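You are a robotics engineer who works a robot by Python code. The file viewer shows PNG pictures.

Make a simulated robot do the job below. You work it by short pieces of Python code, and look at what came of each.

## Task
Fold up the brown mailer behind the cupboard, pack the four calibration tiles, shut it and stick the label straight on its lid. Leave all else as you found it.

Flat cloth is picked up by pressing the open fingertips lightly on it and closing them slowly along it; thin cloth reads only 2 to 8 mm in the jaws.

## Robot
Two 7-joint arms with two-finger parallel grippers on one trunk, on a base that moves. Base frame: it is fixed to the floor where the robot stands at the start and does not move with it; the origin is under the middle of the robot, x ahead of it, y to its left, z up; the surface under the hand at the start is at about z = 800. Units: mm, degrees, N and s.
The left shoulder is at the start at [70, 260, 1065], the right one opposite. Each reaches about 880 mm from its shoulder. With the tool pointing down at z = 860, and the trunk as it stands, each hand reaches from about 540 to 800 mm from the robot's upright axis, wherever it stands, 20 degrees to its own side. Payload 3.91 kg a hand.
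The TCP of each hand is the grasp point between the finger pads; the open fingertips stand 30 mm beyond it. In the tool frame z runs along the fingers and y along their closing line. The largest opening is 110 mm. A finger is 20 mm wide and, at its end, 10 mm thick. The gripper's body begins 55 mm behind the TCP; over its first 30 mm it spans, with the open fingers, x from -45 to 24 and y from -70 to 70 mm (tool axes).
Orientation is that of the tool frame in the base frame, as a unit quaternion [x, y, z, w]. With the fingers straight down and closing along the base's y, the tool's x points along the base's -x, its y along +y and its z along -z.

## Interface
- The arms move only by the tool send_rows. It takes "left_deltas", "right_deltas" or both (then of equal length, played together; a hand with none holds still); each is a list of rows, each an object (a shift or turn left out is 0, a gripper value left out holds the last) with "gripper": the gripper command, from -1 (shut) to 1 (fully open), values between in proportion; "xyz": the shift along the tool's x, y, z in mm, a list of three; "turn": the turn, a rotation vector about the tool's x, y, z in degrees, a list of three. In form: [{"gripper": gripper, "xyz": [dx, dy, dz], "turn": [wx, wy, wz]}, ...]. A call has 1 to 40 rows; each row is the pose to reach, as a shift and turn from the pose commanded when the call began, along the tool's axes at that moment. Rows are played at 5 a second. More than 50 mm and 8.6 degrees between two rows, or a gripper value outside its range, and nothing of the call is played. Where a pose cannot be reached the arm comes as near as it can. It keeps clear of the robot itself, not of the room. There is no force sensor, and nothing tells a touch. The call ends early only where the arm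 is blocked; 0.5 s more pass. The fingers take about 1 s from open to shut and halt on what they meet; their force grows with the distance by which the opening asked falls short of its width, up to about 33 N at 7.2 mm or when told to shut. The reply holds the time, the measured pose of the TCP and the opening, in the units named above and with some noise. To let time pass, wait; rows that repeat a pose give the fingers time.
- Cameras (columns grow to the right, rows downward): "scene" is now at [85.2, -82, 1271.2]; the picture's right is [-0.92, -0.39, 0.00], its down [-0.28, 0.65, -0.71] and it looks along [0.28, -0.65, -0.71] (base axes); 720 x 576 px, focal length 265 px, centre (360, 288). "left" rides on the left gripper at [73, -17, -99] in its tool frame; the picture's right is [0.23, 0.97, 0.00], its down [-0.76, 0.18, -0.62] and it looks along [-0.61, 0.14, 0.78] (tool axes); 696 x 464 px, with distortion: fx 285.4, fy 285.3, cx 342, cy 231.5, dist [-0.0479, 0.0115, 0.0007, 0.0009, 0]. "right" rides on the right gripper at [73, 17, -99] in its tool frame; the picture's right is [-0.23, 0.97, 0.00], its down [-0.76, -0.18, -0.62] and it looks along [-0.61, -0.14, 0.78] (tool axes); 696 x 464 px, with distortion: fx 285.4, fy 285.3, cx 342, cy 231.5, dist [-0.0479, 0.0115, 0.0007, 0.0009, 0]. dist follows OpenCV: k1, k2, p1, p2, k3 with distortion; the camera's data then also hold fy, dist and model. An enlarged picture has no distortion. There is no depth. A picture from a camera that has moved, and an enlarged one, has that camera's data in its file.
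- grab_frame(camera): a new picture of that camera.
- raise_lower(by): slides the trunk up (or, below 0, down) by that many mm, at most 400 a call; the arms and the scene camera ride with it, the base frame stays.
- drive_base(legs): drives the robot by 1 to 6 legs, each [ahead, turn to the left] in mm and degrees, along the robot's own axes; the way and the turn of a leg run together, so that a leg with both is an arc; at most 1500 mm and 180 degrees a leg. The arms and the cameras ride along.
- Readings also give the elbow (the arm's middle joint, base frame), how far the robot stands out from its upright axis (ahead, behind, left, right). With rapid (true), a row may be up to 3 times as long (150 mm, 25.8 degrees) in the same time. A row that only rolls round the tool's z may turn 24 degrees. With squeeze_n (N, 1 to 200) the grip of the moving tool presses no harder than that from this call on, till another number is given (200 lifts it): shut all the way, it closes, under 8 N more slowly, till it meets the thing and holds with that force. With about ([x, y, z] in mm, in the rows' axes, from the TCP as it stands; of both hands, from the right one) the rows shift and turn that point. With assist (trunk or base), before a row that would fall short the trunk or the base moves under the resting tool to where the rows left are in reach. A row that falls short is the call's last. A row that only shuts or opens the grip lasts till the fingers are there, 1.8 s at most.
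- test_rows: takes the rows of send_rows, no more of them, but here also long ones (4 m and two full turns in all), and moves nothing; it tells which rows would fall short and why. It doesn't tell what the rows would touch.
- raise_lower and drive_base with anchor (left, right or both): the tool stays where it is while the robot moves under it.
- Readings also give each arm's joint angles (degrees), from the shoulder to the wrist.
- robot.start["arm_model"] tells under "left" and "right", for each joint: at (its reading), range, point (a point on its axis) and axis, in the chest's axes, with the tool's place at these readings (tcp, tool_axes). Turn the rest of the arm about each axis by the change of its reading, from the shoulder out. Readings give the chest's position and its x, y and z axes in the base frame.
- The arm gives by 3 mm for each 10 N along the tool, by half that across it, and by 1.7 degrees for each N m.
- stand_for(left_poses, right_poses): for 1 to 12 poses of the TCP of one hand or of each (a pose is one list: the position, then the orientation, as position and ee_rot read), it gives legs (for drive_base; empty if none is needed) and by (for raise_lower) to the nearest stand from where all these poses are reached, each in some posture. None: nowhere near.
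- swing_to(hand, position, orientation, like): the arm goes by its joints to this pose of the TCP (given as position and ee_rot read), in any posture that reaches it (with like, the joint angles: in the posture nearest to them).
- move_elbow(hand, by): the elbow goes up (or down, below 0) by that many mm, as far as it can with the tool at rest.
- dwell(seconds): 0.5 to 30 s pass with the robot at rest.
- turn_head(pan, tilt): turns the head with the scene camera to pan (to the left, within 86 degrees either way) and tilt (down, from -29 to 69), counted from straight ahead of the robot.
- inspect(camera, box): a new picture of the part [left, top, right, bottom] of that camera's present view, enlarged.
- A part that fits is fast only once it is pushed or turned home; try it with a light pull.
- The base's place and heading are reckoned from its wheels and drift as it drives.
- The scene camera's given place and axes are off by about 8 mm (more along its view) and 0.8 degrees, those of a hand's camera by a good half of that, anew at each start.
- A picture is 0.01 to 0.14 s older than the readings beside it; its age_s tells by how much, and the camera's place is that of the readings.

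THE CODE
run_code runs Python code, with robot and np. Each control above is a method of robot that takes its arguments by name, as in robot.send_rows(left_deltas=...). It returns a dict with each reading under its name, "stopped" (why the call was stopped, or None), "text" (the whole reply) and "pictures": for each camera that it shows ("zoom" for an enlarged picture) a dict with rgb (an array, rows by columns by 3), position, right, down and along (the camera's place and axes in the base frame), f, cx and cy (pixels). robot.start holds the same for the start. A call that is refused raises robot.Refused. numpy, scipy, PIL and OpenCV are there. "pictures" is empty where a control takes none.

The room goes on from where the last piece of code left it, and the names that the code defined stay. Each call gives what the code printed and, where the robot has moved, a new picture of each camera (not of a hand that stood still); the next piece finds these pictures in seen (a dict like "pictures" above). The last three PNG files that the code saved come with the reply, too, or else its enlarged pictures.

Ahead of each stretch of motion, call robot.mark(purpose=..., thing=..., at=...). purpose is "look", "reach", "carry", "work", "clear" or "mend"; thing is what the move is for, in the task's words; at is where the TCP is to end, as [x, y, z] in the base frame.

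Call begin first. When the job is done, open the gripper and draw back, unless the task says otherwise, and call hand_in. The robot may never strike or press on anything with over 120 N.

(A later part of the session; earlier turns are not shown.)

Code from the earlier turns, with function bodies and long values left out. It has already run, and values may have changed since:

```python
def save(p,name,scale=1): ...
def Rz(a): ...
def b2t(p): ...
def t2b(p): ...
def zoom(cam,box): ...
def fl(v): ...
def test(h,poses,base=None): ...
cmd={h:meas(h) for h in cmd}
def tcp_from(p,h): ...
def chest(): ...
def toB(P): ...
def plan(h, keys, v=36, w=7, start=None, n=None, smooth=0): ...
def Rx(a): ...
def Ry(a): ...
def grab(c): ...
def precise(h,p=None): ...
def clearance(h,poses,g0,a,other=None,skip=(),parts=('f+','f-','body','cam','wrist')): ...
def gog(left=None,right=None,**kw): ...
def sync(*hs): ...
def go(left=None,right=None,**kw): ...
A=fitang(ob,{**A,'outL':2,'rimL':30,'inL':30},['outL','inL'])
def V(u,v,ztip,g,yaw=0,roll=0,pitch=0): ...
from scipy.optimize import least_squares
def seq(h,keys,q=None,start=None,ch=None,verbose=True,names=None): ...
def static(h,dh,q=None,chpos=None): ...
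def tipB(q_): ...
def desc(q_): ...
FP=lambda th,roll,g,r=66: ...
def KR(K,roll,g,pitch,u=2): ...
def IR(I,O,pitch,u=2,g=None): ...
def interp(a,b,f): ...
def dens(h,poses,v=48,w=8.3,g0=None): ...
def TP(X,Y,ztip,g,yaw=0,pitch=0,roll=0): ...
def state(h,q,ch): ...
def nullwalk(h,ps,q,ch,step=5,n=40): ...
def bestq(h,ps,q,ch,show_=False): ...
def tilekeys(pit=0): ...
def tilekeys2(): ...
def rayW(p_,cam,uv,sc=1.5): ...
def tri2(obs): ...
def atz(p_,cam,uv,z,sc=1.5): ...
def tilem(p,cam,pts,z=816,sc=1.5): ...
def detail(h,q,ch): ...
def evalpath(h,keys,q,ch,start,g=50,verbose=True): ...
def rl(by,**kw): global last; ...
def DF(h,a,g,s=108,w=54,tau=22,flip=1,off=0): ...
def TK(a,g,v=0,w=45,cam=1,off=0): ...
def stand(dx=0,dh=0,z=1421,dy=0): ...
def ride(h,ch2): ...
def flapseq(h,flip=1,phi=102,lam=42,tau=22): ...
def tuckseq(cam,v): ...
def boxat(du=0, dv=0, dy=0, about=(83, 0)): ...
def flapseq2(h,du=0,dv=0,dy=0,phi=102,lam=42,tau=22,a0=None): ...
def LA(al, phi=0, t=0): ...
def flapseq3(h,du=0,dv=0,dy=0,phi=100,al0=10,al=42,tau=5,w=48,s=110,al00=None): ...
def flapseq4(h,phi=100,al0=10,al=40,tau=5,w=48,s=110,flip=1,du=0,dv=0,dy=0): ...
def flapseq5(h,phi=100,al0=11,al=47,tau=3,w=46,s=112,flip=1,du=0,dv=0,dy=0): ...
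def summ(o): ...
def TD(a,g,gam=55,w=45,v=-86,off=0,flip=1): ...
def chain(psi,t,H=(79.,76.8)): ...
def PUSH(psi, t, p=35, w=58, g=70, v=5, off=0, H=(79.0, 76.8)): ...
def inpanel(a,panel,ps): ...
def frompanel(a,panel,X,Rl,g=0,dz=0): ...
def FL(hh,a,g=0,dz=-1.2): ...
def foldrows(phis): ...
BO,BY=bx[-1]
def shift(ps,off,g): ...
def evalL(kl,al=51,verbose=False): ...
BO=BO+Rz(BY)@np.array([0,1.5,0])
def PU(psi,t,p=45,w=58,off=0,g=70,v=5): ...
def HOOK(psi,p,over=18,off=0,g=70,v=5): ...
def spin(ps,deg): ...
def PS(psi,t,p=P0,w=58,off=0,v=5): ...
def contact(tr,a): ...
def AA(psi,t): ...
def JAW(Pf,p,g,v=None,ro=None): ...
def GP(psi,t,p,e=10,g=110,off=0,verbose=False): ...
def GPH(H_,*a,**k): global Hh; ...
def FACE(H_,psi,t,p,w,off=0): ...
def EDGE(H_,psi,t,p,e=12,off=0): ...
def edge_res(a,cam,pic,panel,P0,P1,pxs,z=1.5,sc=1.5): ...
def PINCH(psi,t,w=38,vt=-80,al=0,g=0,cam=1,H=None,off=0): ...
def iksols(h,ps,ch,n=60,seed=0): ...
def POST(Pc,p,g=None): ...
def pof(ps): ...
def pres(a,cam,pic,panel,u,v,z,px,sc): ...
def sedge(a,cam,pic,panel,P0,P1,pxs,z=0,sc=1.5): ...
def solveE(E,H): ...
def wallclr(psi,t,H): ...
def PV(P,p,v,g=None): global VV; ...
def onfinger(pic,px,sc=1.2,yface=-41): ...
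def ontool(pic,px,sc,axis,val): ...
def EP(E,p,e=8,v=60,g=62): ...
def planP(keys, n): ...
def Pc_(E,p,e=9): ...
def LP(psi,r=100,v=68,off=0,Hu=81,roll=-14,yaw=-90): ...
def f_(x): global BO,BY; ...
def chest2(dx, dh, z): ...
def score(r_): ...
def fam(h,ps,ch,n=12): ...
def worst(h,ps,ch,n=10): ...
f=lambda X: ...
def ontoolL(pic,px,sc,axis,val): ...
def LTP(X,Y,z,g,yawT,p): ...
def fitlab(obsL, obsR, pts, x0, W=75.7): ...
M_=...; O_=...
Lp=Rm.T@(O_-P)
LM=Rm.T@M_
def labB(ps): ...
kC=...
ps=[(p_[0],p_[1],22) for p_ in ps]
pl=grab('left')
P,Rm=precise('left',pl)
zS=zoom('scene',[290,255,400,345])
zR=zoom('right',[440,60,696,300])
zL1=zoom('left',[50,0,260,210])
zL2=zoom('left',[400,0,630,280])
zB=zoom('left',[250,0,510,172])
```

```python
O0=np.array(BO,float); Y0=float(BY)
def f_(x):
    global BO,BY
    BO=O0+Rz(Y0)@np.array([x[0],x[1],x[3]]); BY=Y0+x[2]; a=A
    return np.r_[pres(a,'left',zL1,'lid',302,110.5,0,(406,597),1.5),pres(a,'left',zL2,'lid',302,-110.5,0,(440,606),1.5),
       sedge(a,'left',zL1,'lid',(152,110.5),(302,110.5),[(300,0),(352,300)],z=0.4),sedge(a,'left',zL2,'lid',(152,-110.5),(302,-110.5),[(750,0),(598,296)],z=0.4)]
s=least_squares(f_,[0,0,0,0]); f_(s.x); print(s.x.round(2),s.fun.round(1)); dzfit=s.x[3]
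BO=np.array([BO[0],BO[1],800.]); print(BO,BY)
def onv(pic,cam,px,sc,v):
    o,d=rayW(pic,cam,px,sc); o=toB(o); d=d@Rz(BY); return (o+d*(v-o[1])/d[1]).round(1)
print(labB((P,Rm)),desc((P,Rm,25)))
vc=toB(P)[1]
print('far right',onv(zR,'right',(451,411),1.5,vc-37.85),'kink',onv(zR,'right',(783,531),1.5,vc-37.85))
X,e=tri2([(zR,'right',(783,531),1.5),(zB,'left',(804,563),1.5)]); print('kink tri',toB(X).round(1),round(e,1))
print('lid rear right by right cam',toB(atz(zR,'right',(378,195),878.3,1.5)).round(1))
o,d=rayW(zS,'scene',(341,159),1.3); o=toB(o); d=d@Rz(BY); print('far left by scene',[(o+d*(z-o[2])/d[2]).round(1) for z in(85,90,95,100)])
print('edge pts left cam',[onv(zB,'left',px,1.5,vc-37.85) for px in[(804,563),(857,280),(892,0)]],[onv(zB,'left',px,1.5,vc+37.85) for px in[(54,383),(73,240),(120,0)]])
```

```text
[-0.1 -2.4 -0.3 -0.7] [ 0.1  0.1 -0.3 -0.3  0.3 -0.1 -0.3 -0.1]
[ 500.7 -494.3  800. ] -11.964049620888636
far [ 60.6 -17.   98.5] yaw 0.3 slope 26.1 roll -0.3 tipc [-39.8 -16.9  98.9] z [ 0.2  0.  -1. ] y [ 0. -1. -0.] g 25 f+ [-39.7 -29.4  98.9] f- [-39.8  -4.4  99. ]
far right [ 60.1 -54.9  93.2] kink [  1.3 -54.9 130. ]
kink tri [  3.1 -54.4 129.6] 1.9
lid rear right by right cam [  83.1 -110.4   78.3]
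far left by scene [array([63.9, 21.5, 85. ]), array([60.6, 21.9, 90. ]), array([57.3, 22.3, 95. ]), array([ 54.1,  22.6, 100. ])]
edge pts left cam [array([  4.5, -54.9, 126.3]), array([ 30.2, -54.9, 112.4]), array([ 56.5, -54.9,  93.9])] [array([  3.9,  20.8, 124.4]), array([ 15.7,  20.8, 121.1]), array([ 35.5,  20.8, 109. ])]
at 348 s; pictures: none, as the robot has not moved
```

```python
sync('left')
tgt=V(-36.5,-20,81,22,yaw=180,pitch=-11)
ps=[interp((*cmd['left'],22),tgt,f) for f in(0.3,0.6,0.85,1)]
ps=[(p_[0],p_[1],22) for p_ in ps]
robot.mark(purpose='carry',thing='label',at=fl(tgt[0]))
rr=gog(left=ps)
pl=grab('left'); P,Rm=precise('left',pl); print(desc((P,Rm,25)))
zR=zoom('right',[440,60,696,300]); save(zR,'c.png',1.5)
```

```text
left: P[ 455.5 -504.4  909.8] box[-42.1 -19.2 109.8] err[ 0.1  0.8 -0.6] rot[-0.1  0.1  0.1] open 25.1 q[63, -14, -102, 52, -66, -28, -19] elbowT[ 461. -185. 1254.]
right: P[ 611.5 -648.5  977. ] box[ 140.4 -127.9  177. ] err[-4.2  0.1  3.5] rot[-0.2 -0.  -0.1] open 62.2 q[69, 12, -80, 38, -60, -9, 10] elbowT[ 444. -625. 1291.]
t 349.5 chest [5.0, -281.9, 1422.2] base [6.5, -277.9, -17.6] stopped None
["left joints allow a turn about the tool's z of: [180.0, -220.0]"]
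left true-cmd (box) [-0.29, 0.97, -0.87] rot [-0.25, 0.34, 0.21] box [-42.5 -19.  109.6]
tipc [-37.  -19.1  80.1] z [ 0.2 -0.  -1. ] y [ 0. -1.  0.] g 25 f+ [-36.9 -31.6  80.1] f- [-37.   -6.6  80. ]
at 350 s; pictures: scene, left, c.png
```

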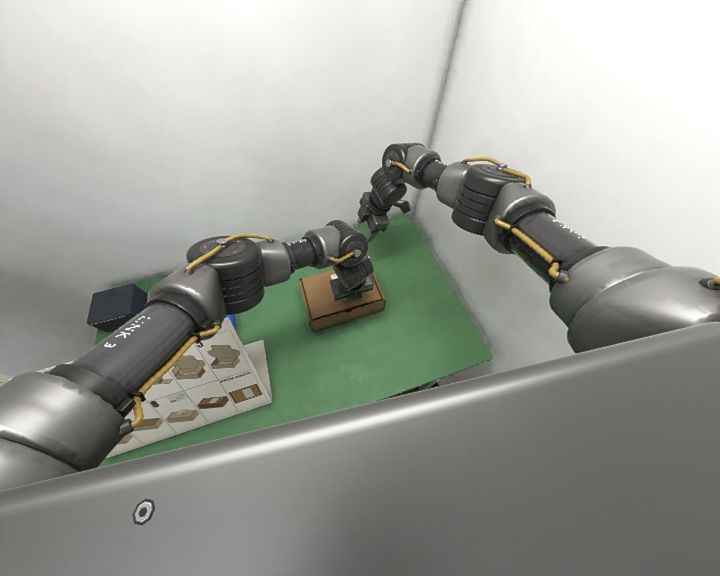

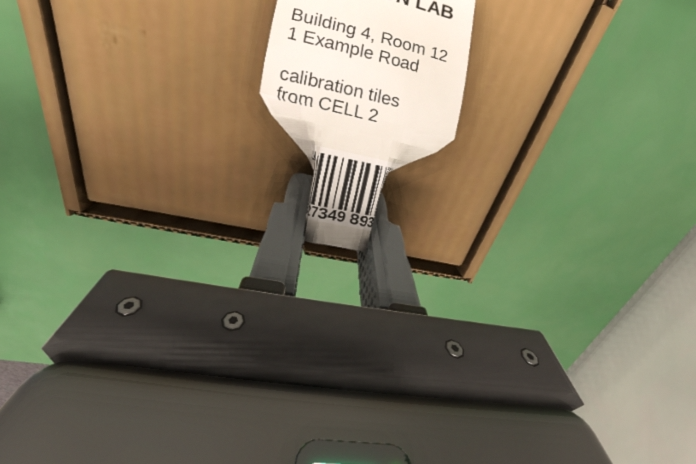

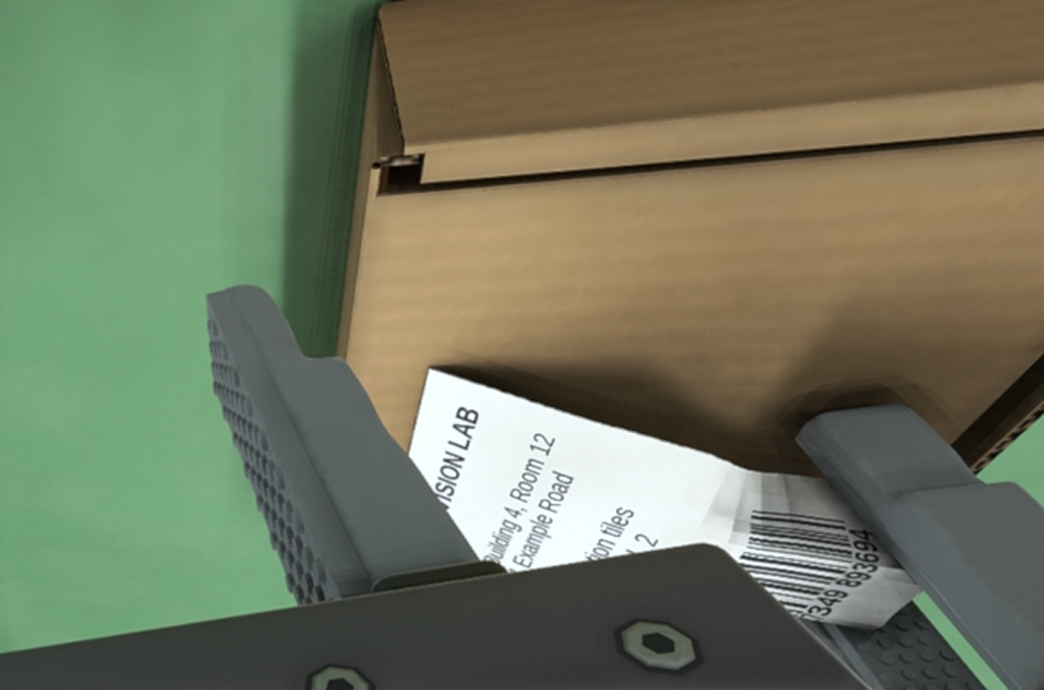

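```python
print('far right',toB(atz(zR,'right',(429,368),878.7,1.5)).round(1))
robot.mark(purpose='carry',thing='label',at=fl(cmd['left'][0]))
rr=go(left=[(cmd['left'][0],cmd['left'][1],g) for g in(30,36,42,48,54,59,64,68,72)])
pl=grab('left'); P,Rm=precise('left',pl)
zR=zoom('right',[440,60,696,300]); save(zR,'c.png',1.5); save(pl,'l.png',1.5)
```

```text
far right [ 64.  -57.   78.7]
left: P[ 455.5 -504.7  909.8] box[-42.  -19.5 109.8] err[ 0.2  0.5 -0.6] rot[-0.2  0.4  0.1] open 72.2 q[63, -15, -102, 52, -66, -28, -20] elbowT[ 461. -182. 1255.]
right: P[ 611.6 -648.4  977. ] box[ 140.5 -127.7  177. ] err[-4.1  0.2  3.5] rot[-0.2 -0.  -0.1] open 62.2 q[69, 12, -80, 38, -60, -9, 10] elbowT[ 444. -625. 1291.]
t 362.7 chest [5.1, -281.7, 1422.2] base [6.5, -277.9, -17.6] stopped None
["left joints allow a turn about the tool's z of: [180.0, -220.0]"]
left true-cmd (box) [-0.15, 1.3, -0.65] rot [-0.06, 0.42, 0.1] box [-42.4 -18.7 109.8]
at 363 s; pictures: scene, left, c.png, l.png
```

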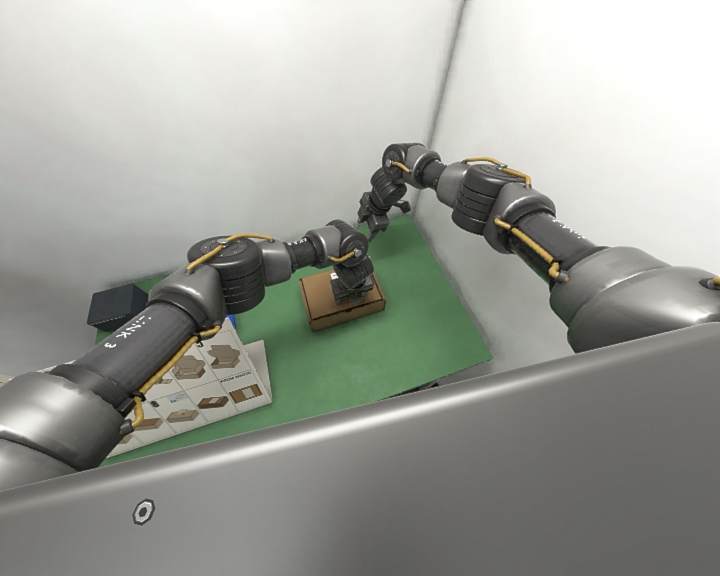

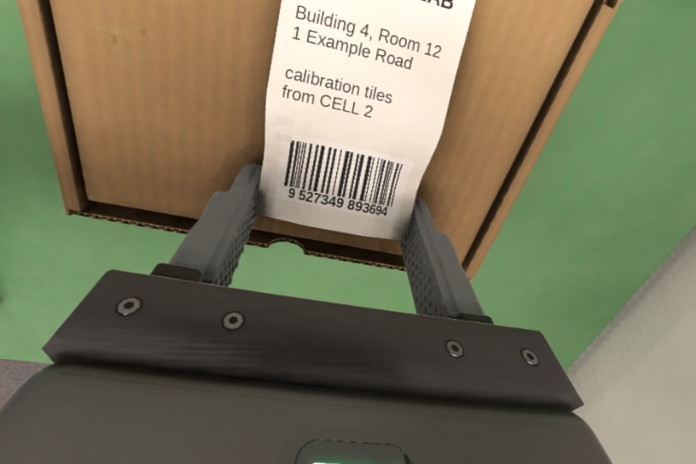

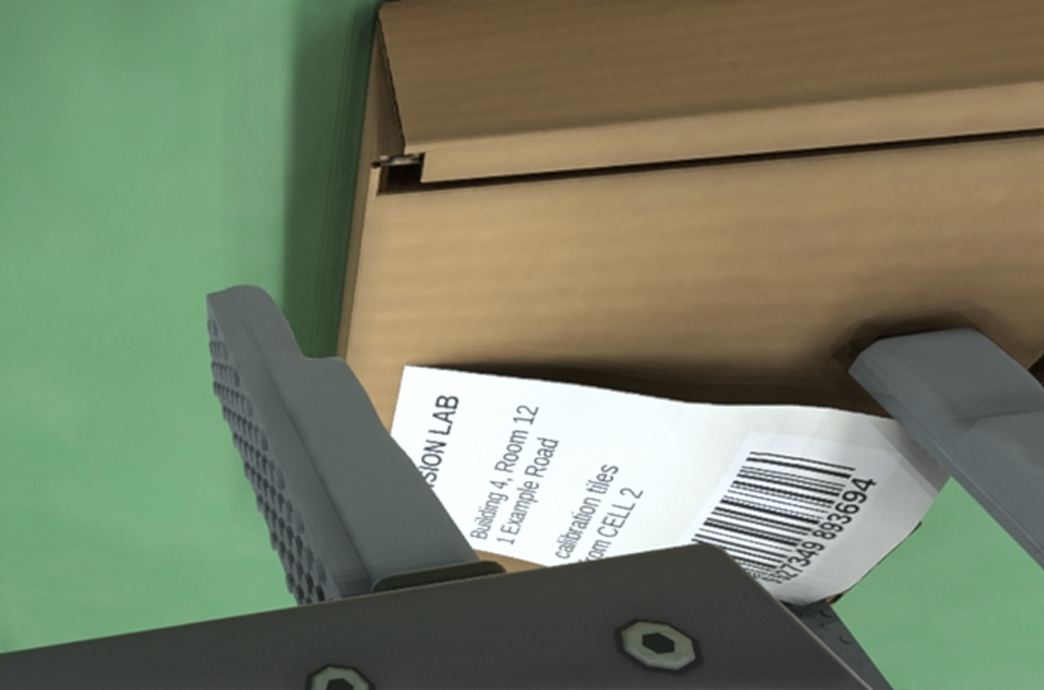

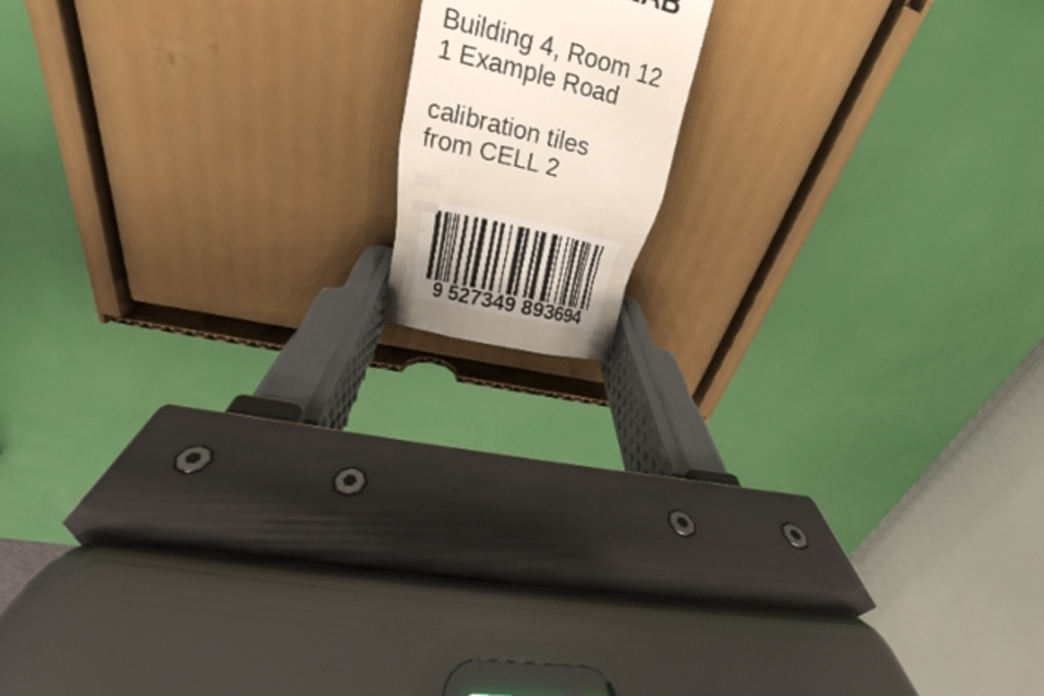

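```python
print('far right',toB(atz(zR,'right',(405,365),878.7,1.5)).round(1),'far edge pt',toB(atz(zR,'right',(391,436),878.7,1.5)).round(1))
zS=zoom('scene',[290,255,400,345]); save(zS,'b.png',1.3)
zB=zoom('left',[250,0,510,250]); save(zB,'c.png',1.5)
```

```text
far right [ 70.2 -58.2  78.7] far edge pt [ 70.  -29.7  78.7]
at 363 s; pictures: b.png, c.png
```

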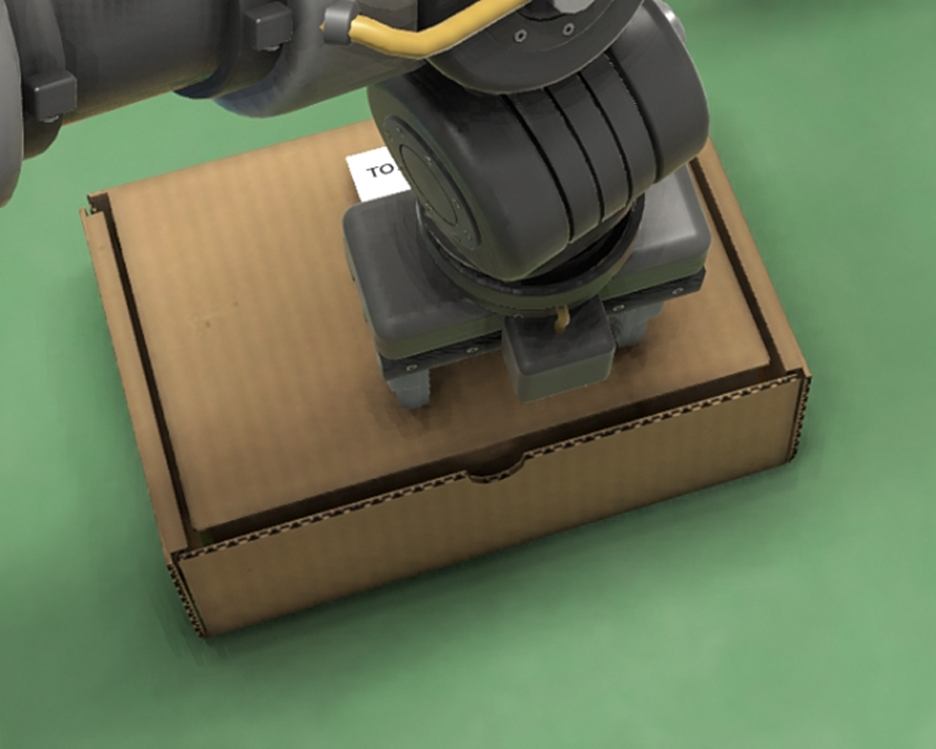

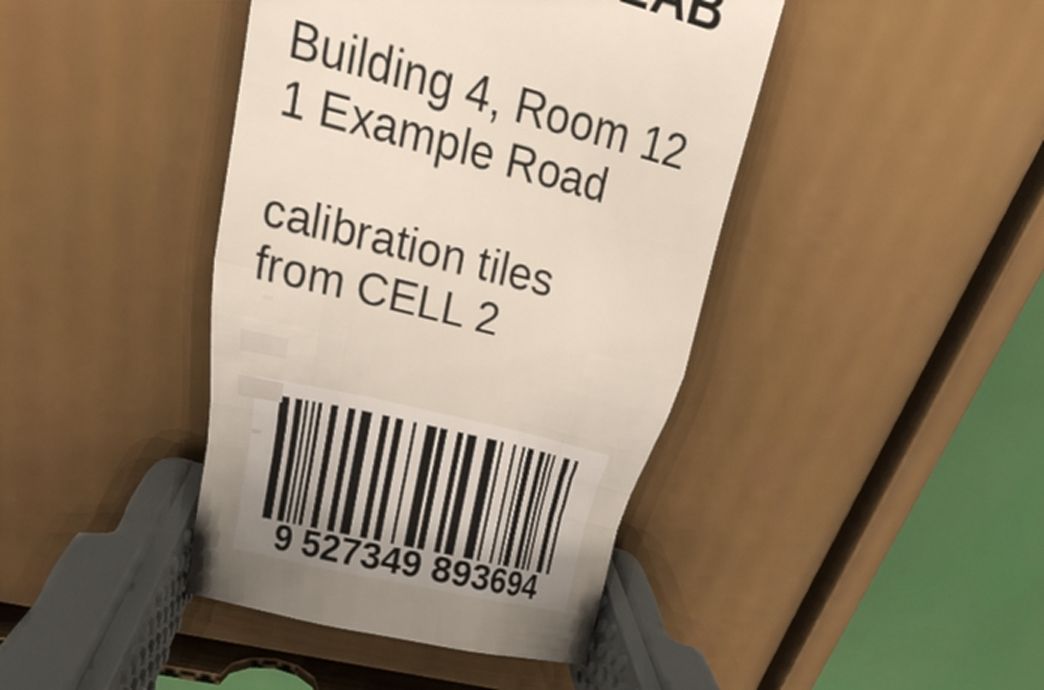

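```python
P0c,R0c=cmd['left']; du=Rz(BY)@np.array([1.,0,0]); dv=Rz(BY)@np.array([0,1.,0])
P1=P0c-4.5*du-0.8*dv
robot.mark(purpose='carry',thing='label',at=fl(P1))
rr=go(left=[((P0c+P1)/2,R0c,72),(P1,R0c,72)],quiet=True)
robot.mark(purpose='clear',thing='label',at=fl(P1))
rr=go(left=[(P1,R0c,92)])
pl=grab('left'); P,Rm=precise('left',pl)
zR=zoom('right',[440,60,696,300]); save(zR,'c.png',1.5); zB=zoom('left',[250,0,510,250]); save(zB,'b.png',1.5)
```

```text
left: P[ 451.5 -504.2  909.4] box[-46.1 -19.9 109.4] err[ 0.7  0.9 -1. ] rot[-0.2  0.4  0.1] open 92.5 q[63, -14, -101, 53, -67, -28, -19] elbowT[ 458. -188. 1254.]
right: P[ 611.7 -648.3  977. ] box[ 140.5 -127.6  177. ] err[-4.   0.3  3.5] rot[-0.2 -0.  -0.1] open 62.2 q[69, 12, -80, 38, -60, -9, 10] elbowT[ 444. -625. 1291.]
t 364.3 chest [5.2, -281.5, 1422.2] base [6.5, -277.9, -17.6] stopped None
["left joints allow a turn about the tool's z of: [180.0, -220.0]"]
left true-cmd (box) [-0.55, 1.82, -0.08] rot [-0.04, 0.39, 0.07] box [-47.3 -19.  110.4]
at 364 s; pictures: scene, left, c.png, b.png
```

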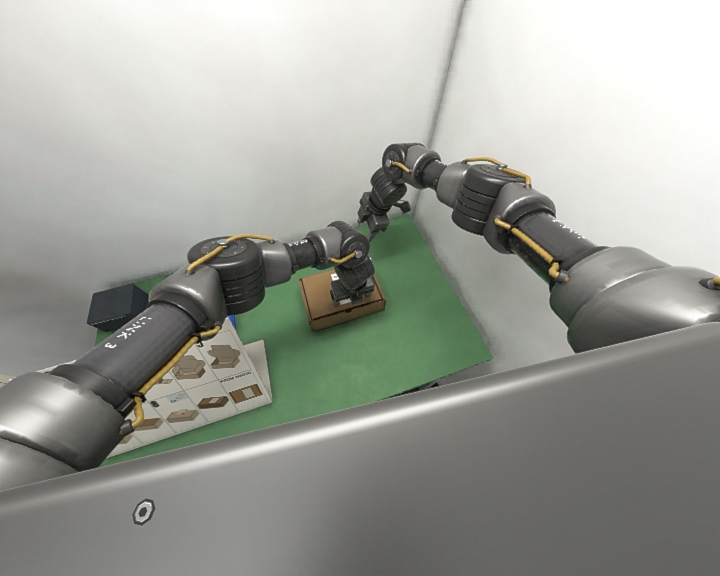

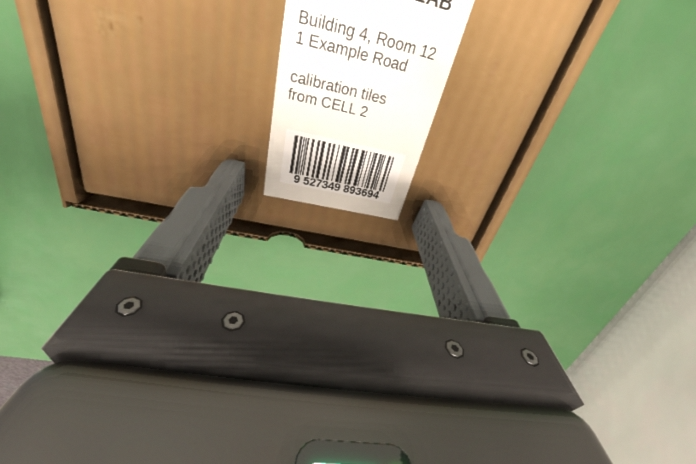

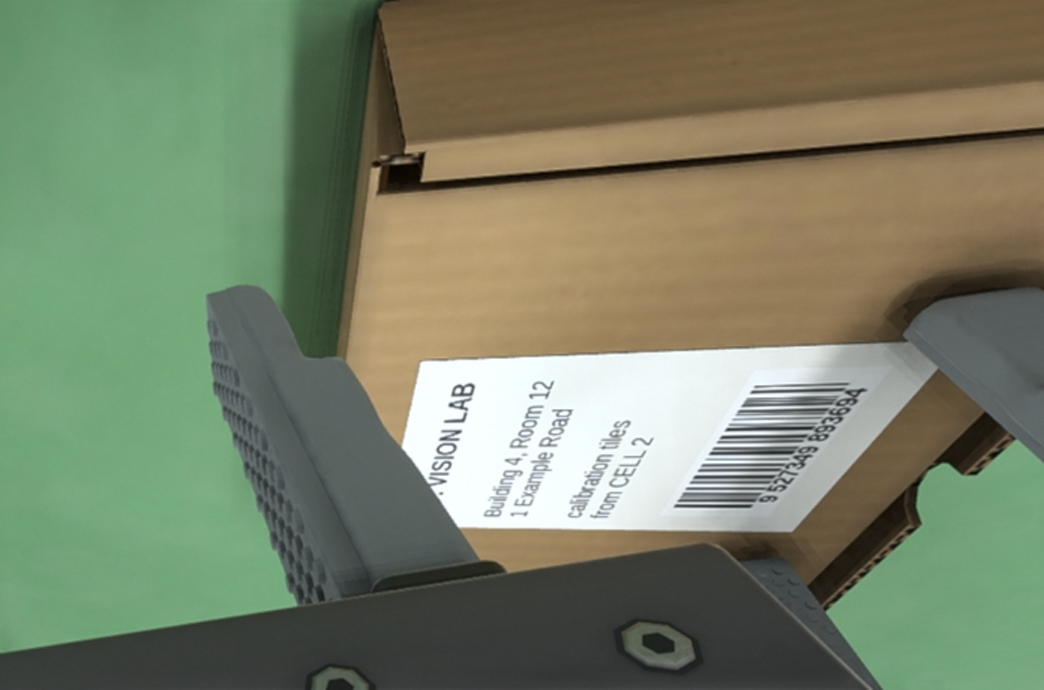

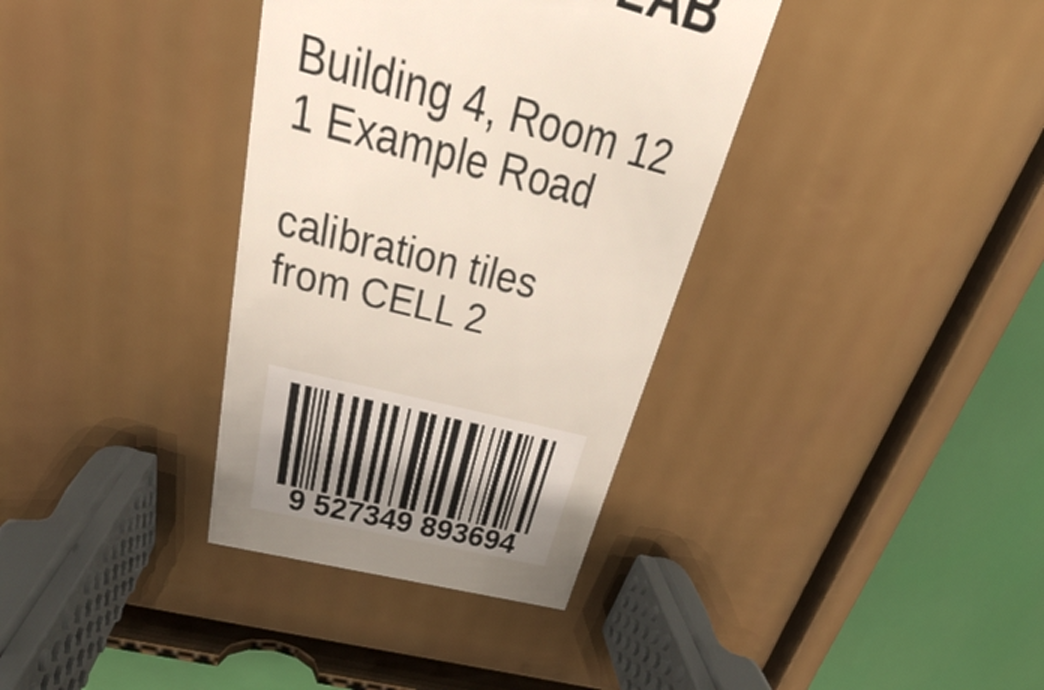

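```python
def lidz(u): return 878.3-(82.5-u)*np.tan(np.radians(0.8))
def onlid(pic,cam,px,sc=1.5,h=0.5):
    X=atz(pic,cam,px,877.5,sc); X=atz(pic,cam,px,lidz(toB(X)[0])+h,sc); return toB(X)[:2]
ang=lambda a_,b_: round(float(np.degrees(np.arctan2(*(b_-a_)[::-1]))),2)
FL_,FR_,L1_,R1_=[onlid(zB,'left',px) for px in[(208,542),(565,609),(263,0),(783,0)]]
print('left cam',FL_.round(1),FR_.round(1),L1_.round(1),R1_.round(1),ang(FL_,L1_),ang(FR_,R1_),ang(FR_,FL_)-90)
e0,e1=onlid(zB,'left',(1043,128),h=0),onlid(zB,'left',(763,670),h=0); print('lid right edge',e0.round(1),e1.round(1),ang(e1,e0))
RR_,R2_,FL2=[onlid(zR,'right',px) for px in[(419,361),(905,342),(792,532)]]
print('right cam',RR_.round(1),R2_.round(1),FL2.round(1),ang(R2_,RR_))
e0,e1=onlid(zR,'right',(378,195),h=0),onlid(zR,'right',(1043,137),h=0); print('lid right edge',e0.round(1),e1.round(1),ang(e1,e0))
```

```text
left cam [-50.5  17.9] [-50.2 -57.9] [36.5 18.1] [ 54.7 -57.6] 0.17 0.18 0.20999999999999375
lid right edge [  50.  -107.5] [ -56.1 -108.1] 0.34
right cam [ 67.  -59.2] [-36.7 -59.1] [-47.5  16.5] -0.04
lid right edge [  83.2 -110.1] [ -32.3 -109.2] -0.48
at 364 s; pictures: none, as the robot has not moved
```

```python
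VC=-21.3
def PR(u,dz,g): return V(u,VC,lidz(u)-800+0.7+dz,g,yaw=180,pitch=-1)
def press(u,g,d=4.0): return [PR(u,3,g),PR(u,-d,g),PR(u,-d,g)]
ap=[V(-41,-21,90,92,yaw=180,pitch=-9),V(-36,-21,93,55,yaw=180,pitch=-5),PR(-31,10,42)]
p1=press(-30,42,4.5)
o=seq('left',[ap[-1],PR(46,0,42)])
print(test('left',ap+p1)); clearance('left',[PR(46,0,42)],42,A,other=(cmd['right'],62))
robot.mark(purpose='work',thing='label',at=fl(p1[-1][0]))
rr=gog(left=ap+p1,squeeze_n=200)
pl=grab('left'); P,Rm=precise('left',pl); print(desc((P,Rm,42)))
zR=zoom('right',[440,60,696,300]); save(zR,'c.png',1.5)
```

```text
l 0 [64, -20, -100, 34, -69, -14, -30] e 0.0 wall 284 back 223 cup 404 board 126 table 160 trunk 44
l 1 [51, -23, -27, 16, -22, -69, -119] e 3.6 wall 284 back 148 cup 410 board 116 table 156 trunk 30
every row is in reach
left {'f+': (3, 'lid', 0), 'hand': (37, 'body', 0), 'f-': (3, 'lid', 0), 'body': (87, 'lid', 0), 'table': (163, 'body', 0), 'cam': (126, 'lid', 0), 'wrist': (130, 'lid', 0)}
left: P[ 467.4 -507.1  904.6] box[-29.9 -19.4 104.6] err[0.6 1.9 1.7] rot[-0.2 -0.1  0. ] open 41.8 q[63, -21, -101, 31, -67, -12, -33] elbowT[ 440. -220. 1261.]
right: P[ 611.3 -648.3  977.3] box[ 140.1 -127.7  177.3] err[-4.4  0.2  3.8] rot[-0.2 -0.  -0.1] open 62.2 q[69, 12, -80, 38, -60, -9, 10] elbowT[ 444. -625. 1291.]
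t 365.7 chest [4.6, -281.5, 1422.3] base [6.5, -277.9, -17.6] stopped None
["left joints allow a turn about the tool's z of: [160.0, -240.0]"]
left true-cmd (box) [0.94, 0.69, 0.97] rot [-0.26, 0.06, 0.13] box [-29.6 -20.6 103.9]
tipc [-29.1 -20.7  73.9] z [ 0. -0. -1.] y [ 0. -1.  0.] g 42 f+ [-29.  -41.7  74. ] f- [-29.1   0.3  73.8]
at 366 s; pictures: scene, left, c.png
```

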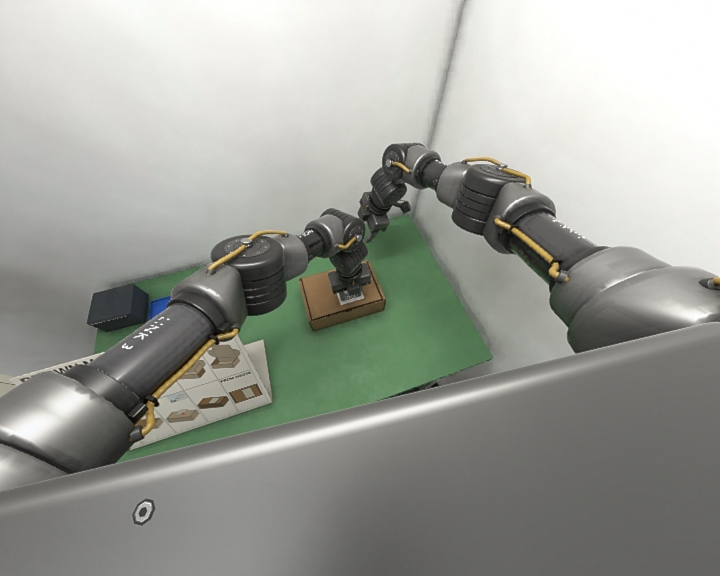

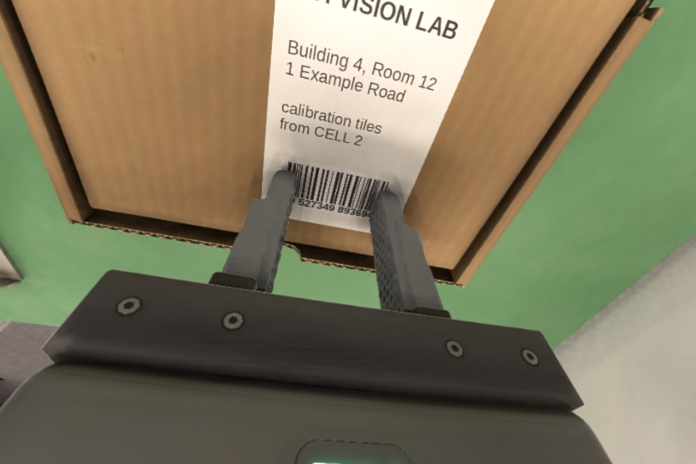

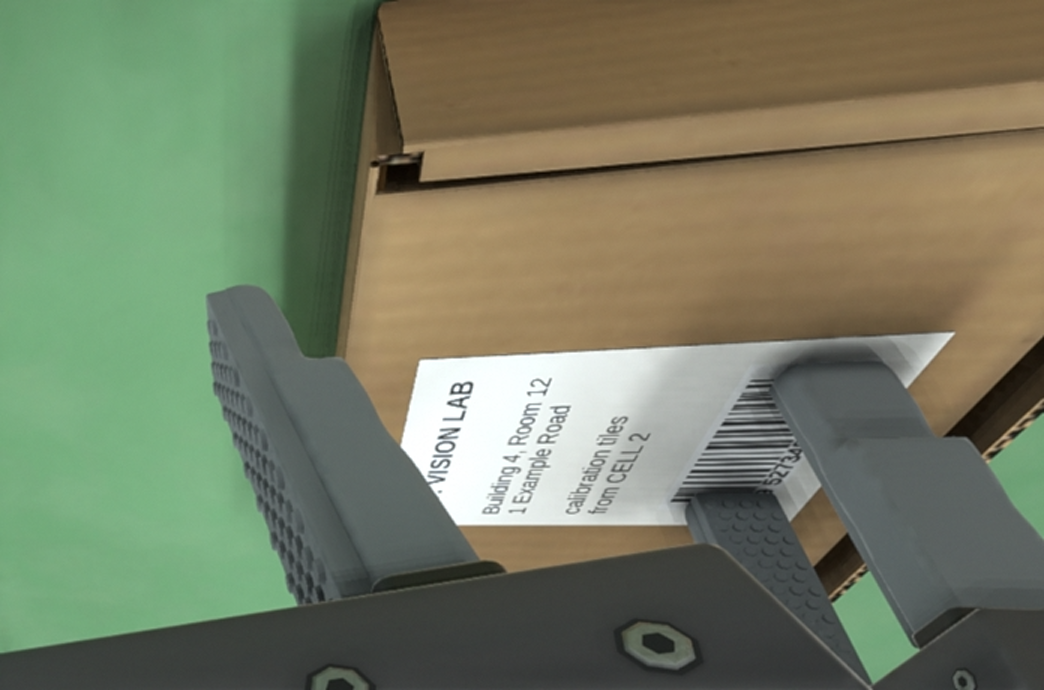

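```python
def lidz(u): return 878.3-(82.5-u)*np.tan(np.radians(1.6))
def PR(u,dz,g,p):
    # u: where the lowest part of the fingertips lands
    k=min(p/6,1)*7
    return V(u+k,VC,lidz(u)-800+0.7+dz+10*np.sin(np.radians(max(p-1.5,0))),g,yaw=180,pitch=-p)
def press(u,g,p,d=4.0): return [PR(u,3,g,p),PR(u,-d,g,p),PR(u,-d,g,p)]
rowsA=[PR(-30,6,42,1.5),PR(-10,10,42,4)]+press(8,42,6)+[PR(8,6,42,6),PR(28,10,42,10)]+press(46,42,12)
rowsB=[PR(46,7,42,12),PR(46,10,20,12),PR(46,9,0,12),PR(46,6,0,12)]+press(46,0,12)+[PR(46,6,0,12),PR(28,10,0,10)]+press(8,0,6)+[PR(8,6,0,6),PR(-10,10,0,4)]+press(-30,0,1.5,4.5)
o=seq('left',[PR(8,-4,42,6),PR(46,-4,42,12),PR(-30,-4,0,1.5)])
print(test('left',rowsA+rowsB)); clearance('left',rowsA,42,A,other=(cmd['right'],62))
robot.mark(purpose='work',thing='label',at=fl(rowsA[-1][0]))
rr=gog(left=rowsA)
pl=grab('left'); P,Rm=precise('left',pl); print(desc((P,Rm,42)))
zR=zoom('right',[440,60,696,300]); save(zR,'c.png',1.5)
```

```text
l 0 [58, -23, -70, 14, -58, -39, -65] e 0.0 wall 284 back 189 cup 415 board 141 table 150 trunk 34
l 1 [58, -23, -66, 12, -47, -43, -75] e 0.0 wall 283 back 166 cup 415 board 141 table 149 trunk 34
l 2 [55, -19, -67, 27, -67, -45, -55] e 0.1 wall 284 back 193 cup 407 board 108 table 149 trunk 34
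every row is in reach
left {'f+': (1, 'lid', 9), 'hand': (42, 'body', 7), 'f-': (1, 'lid', 9), 'body': (78, 'lid', 8), 'table': (154, 'body', 9), 'cam': (120, 'lid', 4), 'wrist': (124, 'lid', 8)}
left: P[ 543.3 -525.2  908.9] box[ 48.1 -21.4 108.9] err[ 1.3 -0.1  3.8] rot[-0.1 -0.1 -0.1] open 41.8 q[53, -18, -54, 25, -44, -56, -83] elbowT[ 433. -199. 1223.]
right: P[ 611.5 -648.4  976.3] box[ 140.4 -127.8  176.3] err[-4.2  0.2  2.8] rot[-0.2 -0.1 -0.2] open 62.2 q[69, 12, -80, 38, -60, -9, 10] elbowT[ 442. -629. 1291.]
t 369.3 chest [1.9, -283.4, 1420.4] base [6.5, -277.9, -17.6] stopped None
["left joints allow a turn about the tool's z of: [30.0, -50.0]"]
left true-cmd (box) [1.06, -0.75, 1.99] rot [-0.12, 0.01, -0.01] box [ 47.8 -22.1 107.1]
tipc [ 54.1 -22.1  77.8] z [ 0.2 -0.  -1. ] y [-0. -1.  0.] g 42 f+ [ 54.  -43.1  77.8] f- [54.1 -1.1 77.7]
at 369 s; pictures: scene, left, c.png
```

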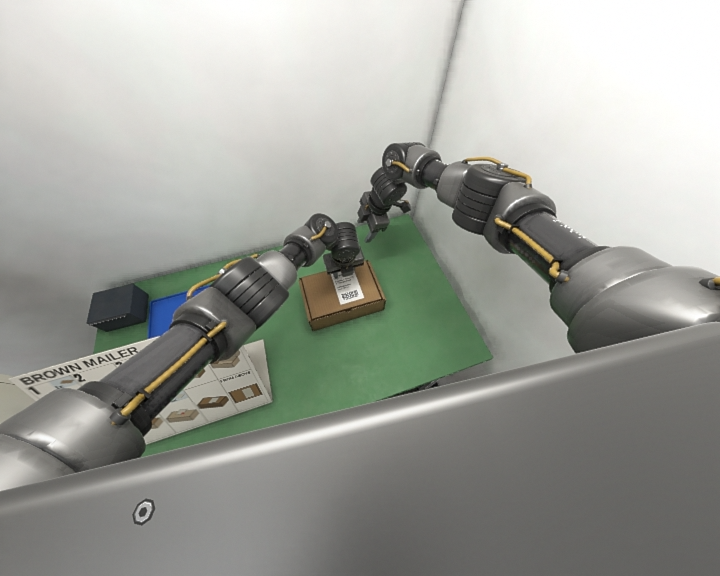

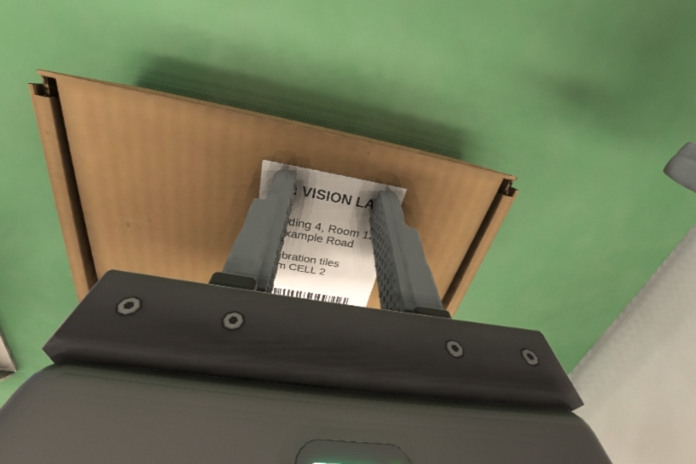

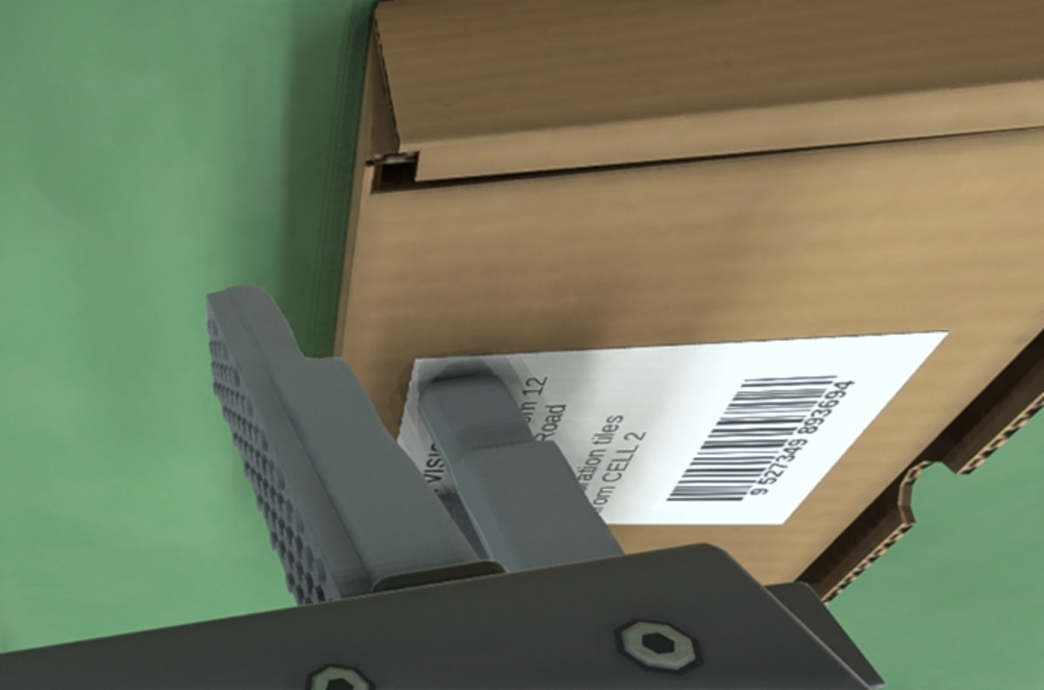

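```python
rowsB=[PR(46,7,42,12),PR(46,10,22,12),PR(46,9,4,12),PR(46,6,0,12)]+press(46,0,12)+[PR(46,6,0,12),PR(28,10,0,10)]+press(8,0,7)+[PR(8,6,0,7),PR(-10,10,0,6)]+press(-26,0,5,4.5)+[PR(-29,-4,0,5),PR(-33,-3.5,0,5)]
robot.mark(purpose='work',thing='label',at=fl(rowsB[-1][0]))
rr=gog(left=rowsB)
pl=grab('left'); P,Rm=precise('left',pl); print(desc((P,Rm,0)))
zR=zoom('right',[440,60,696,300]); save(zR,'c.png',1.5)
```

```text
left: P[ 468.  -507.8  905.8] box[-29.2 -20.  105.8] err[0.6 1.3 3. ] rot[-0.1 -0.3 -0.1] open 0.0 q[45, -15, -48, 42, -63, -68, -66] elbowT[ 409. -176. 1180.]
right: P[ 610.9 -647.6  977. ] box[ 139.6 -127.1  177. ] err[-5.   0.8  3.5] rot[-0.2 -0.  -0.1] open 62.2 q[69, 12, -80, 38, -60, -9, 10] elbowT[ 442. -629. 1291.]
t 373.6 chest [3.8, -282.3, 1420.5] base [6.5, -277.9, -17.6] stopped None
["left joints allow a turn about the tool's z of: [170.0, -20.0]"]
left true-cmd (box) [0.09, 0.57, 2.1] rot [-0.15, -0.17, 0.05] box [-29.7 -20.7 104.9]
tipc [-27.  -20.8  75. ] z [ 0.1 -0.  -1. ] y [ 0. -1.  0.] g 0 f+ [-27.  -20.8  75. ] f- [-27.  -20.8  75. ]
at 374 s; pictures: scene, left, c.png
```

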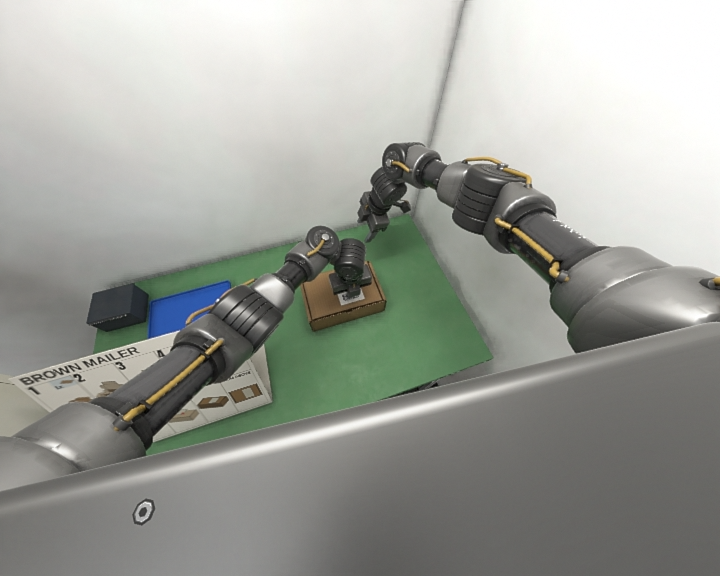

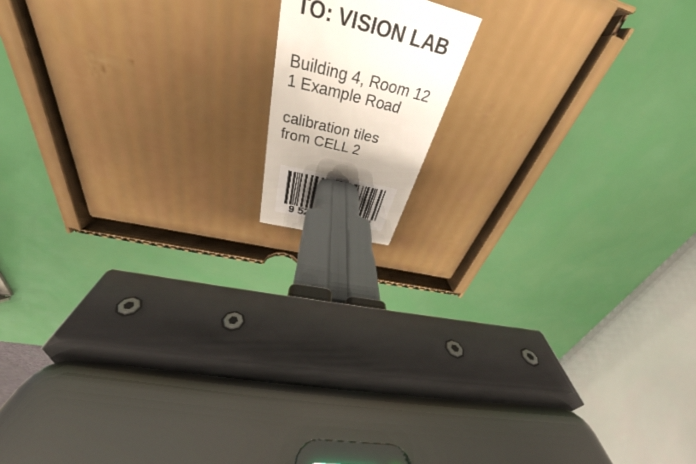

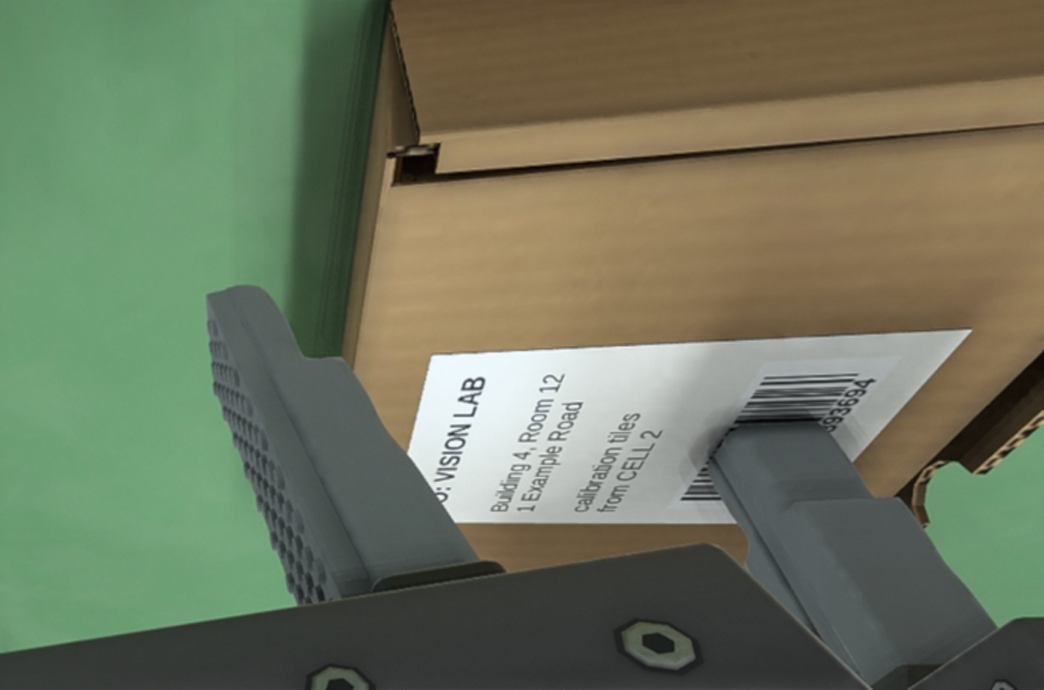

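```python
kF=[V(-27,-21,100,0,yaw=180,pitch=-6),V(-5,20,150,60,yaw=180,pitch=-11),V(30,110,190,100,yaw=180,pitch=-14)]
o=seq('left',kF)
ps=plan('left',kF,v=32,w=5,smooth=1)
ps=[(p_[0],p_[1],g) for p_,g in zip(ps,np.linspace(0,100,len(ps)))]
clearance('left',ps,0,A,other=(cmd['right'],62))
robot.mark(purpose='clear',thing='mailer',at=fl(ps[-1][0]))
rr=gog(left=ps)
print(static('left',0))
zS=zoom('scene',[290,255,400,345]); save(zS,'b.png',1.5)
zR=zoom('right',[440,30,696,300]); save(zR,'c.png',1.5)
pl=grab('left'); save(pl,'l.png',1.5)
```

```text
l 0 [45, -16, -44, 45, -71, -73, -60] e 0.0 wall 284 back 230 cup 399 board 63 table 163 trunk 23
l 1 [35, -18, -17, 63, -82, -100, -69] e 0.0 wall 305 back 221 cup 396 board 54 table 200 trunk 7
l 2 [29, -22, 8, 81, -81, -115, -96] e 0.0 wall 355 back 192 cup 400 board 72 table 237 trunk -2
left {'f+': (23, 'lid', 0), 'hand': (90, 'body', 0), 'f-': (23, 'lid', 0), 'body': (106, 'front', 0), 'table': (181, 'body', 0), 'cam': (146, 'lid', 0), 'wrist': (151, 'lid', 0)}
left: P[ 548.  -391.1 1019.4] box[ 24.9 110.8 219.4] err[2.2 0.8 0.3] rot[-0.1  0.  -0.1] open 99.4 q[80, 7, -103, 84, -72, -22, -9] elbowT[ 528.  -49. 1348.]
right: P[ 612.2 -648.8  976.3] box[ 141.1 -128.   176.3] err[-3.4 -0.1  2.8] rot[-0.2 -0.  -0.1] open 62.2 q[68, 12, -80, 37, -60, -9, 10] elbowT[ 446. -628. 1289.]
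t 377.1 chest [4.5, -283.2, 1422.7] base [6.5, -277.9, -17.6] stopped None
["left joints allow a turn about the tool's z of: [180.0, -180.0]"]
[418. 190. 359. 128. 263.]
at 377 s; pictures: scene, left, b.png, c.png, l.png
```

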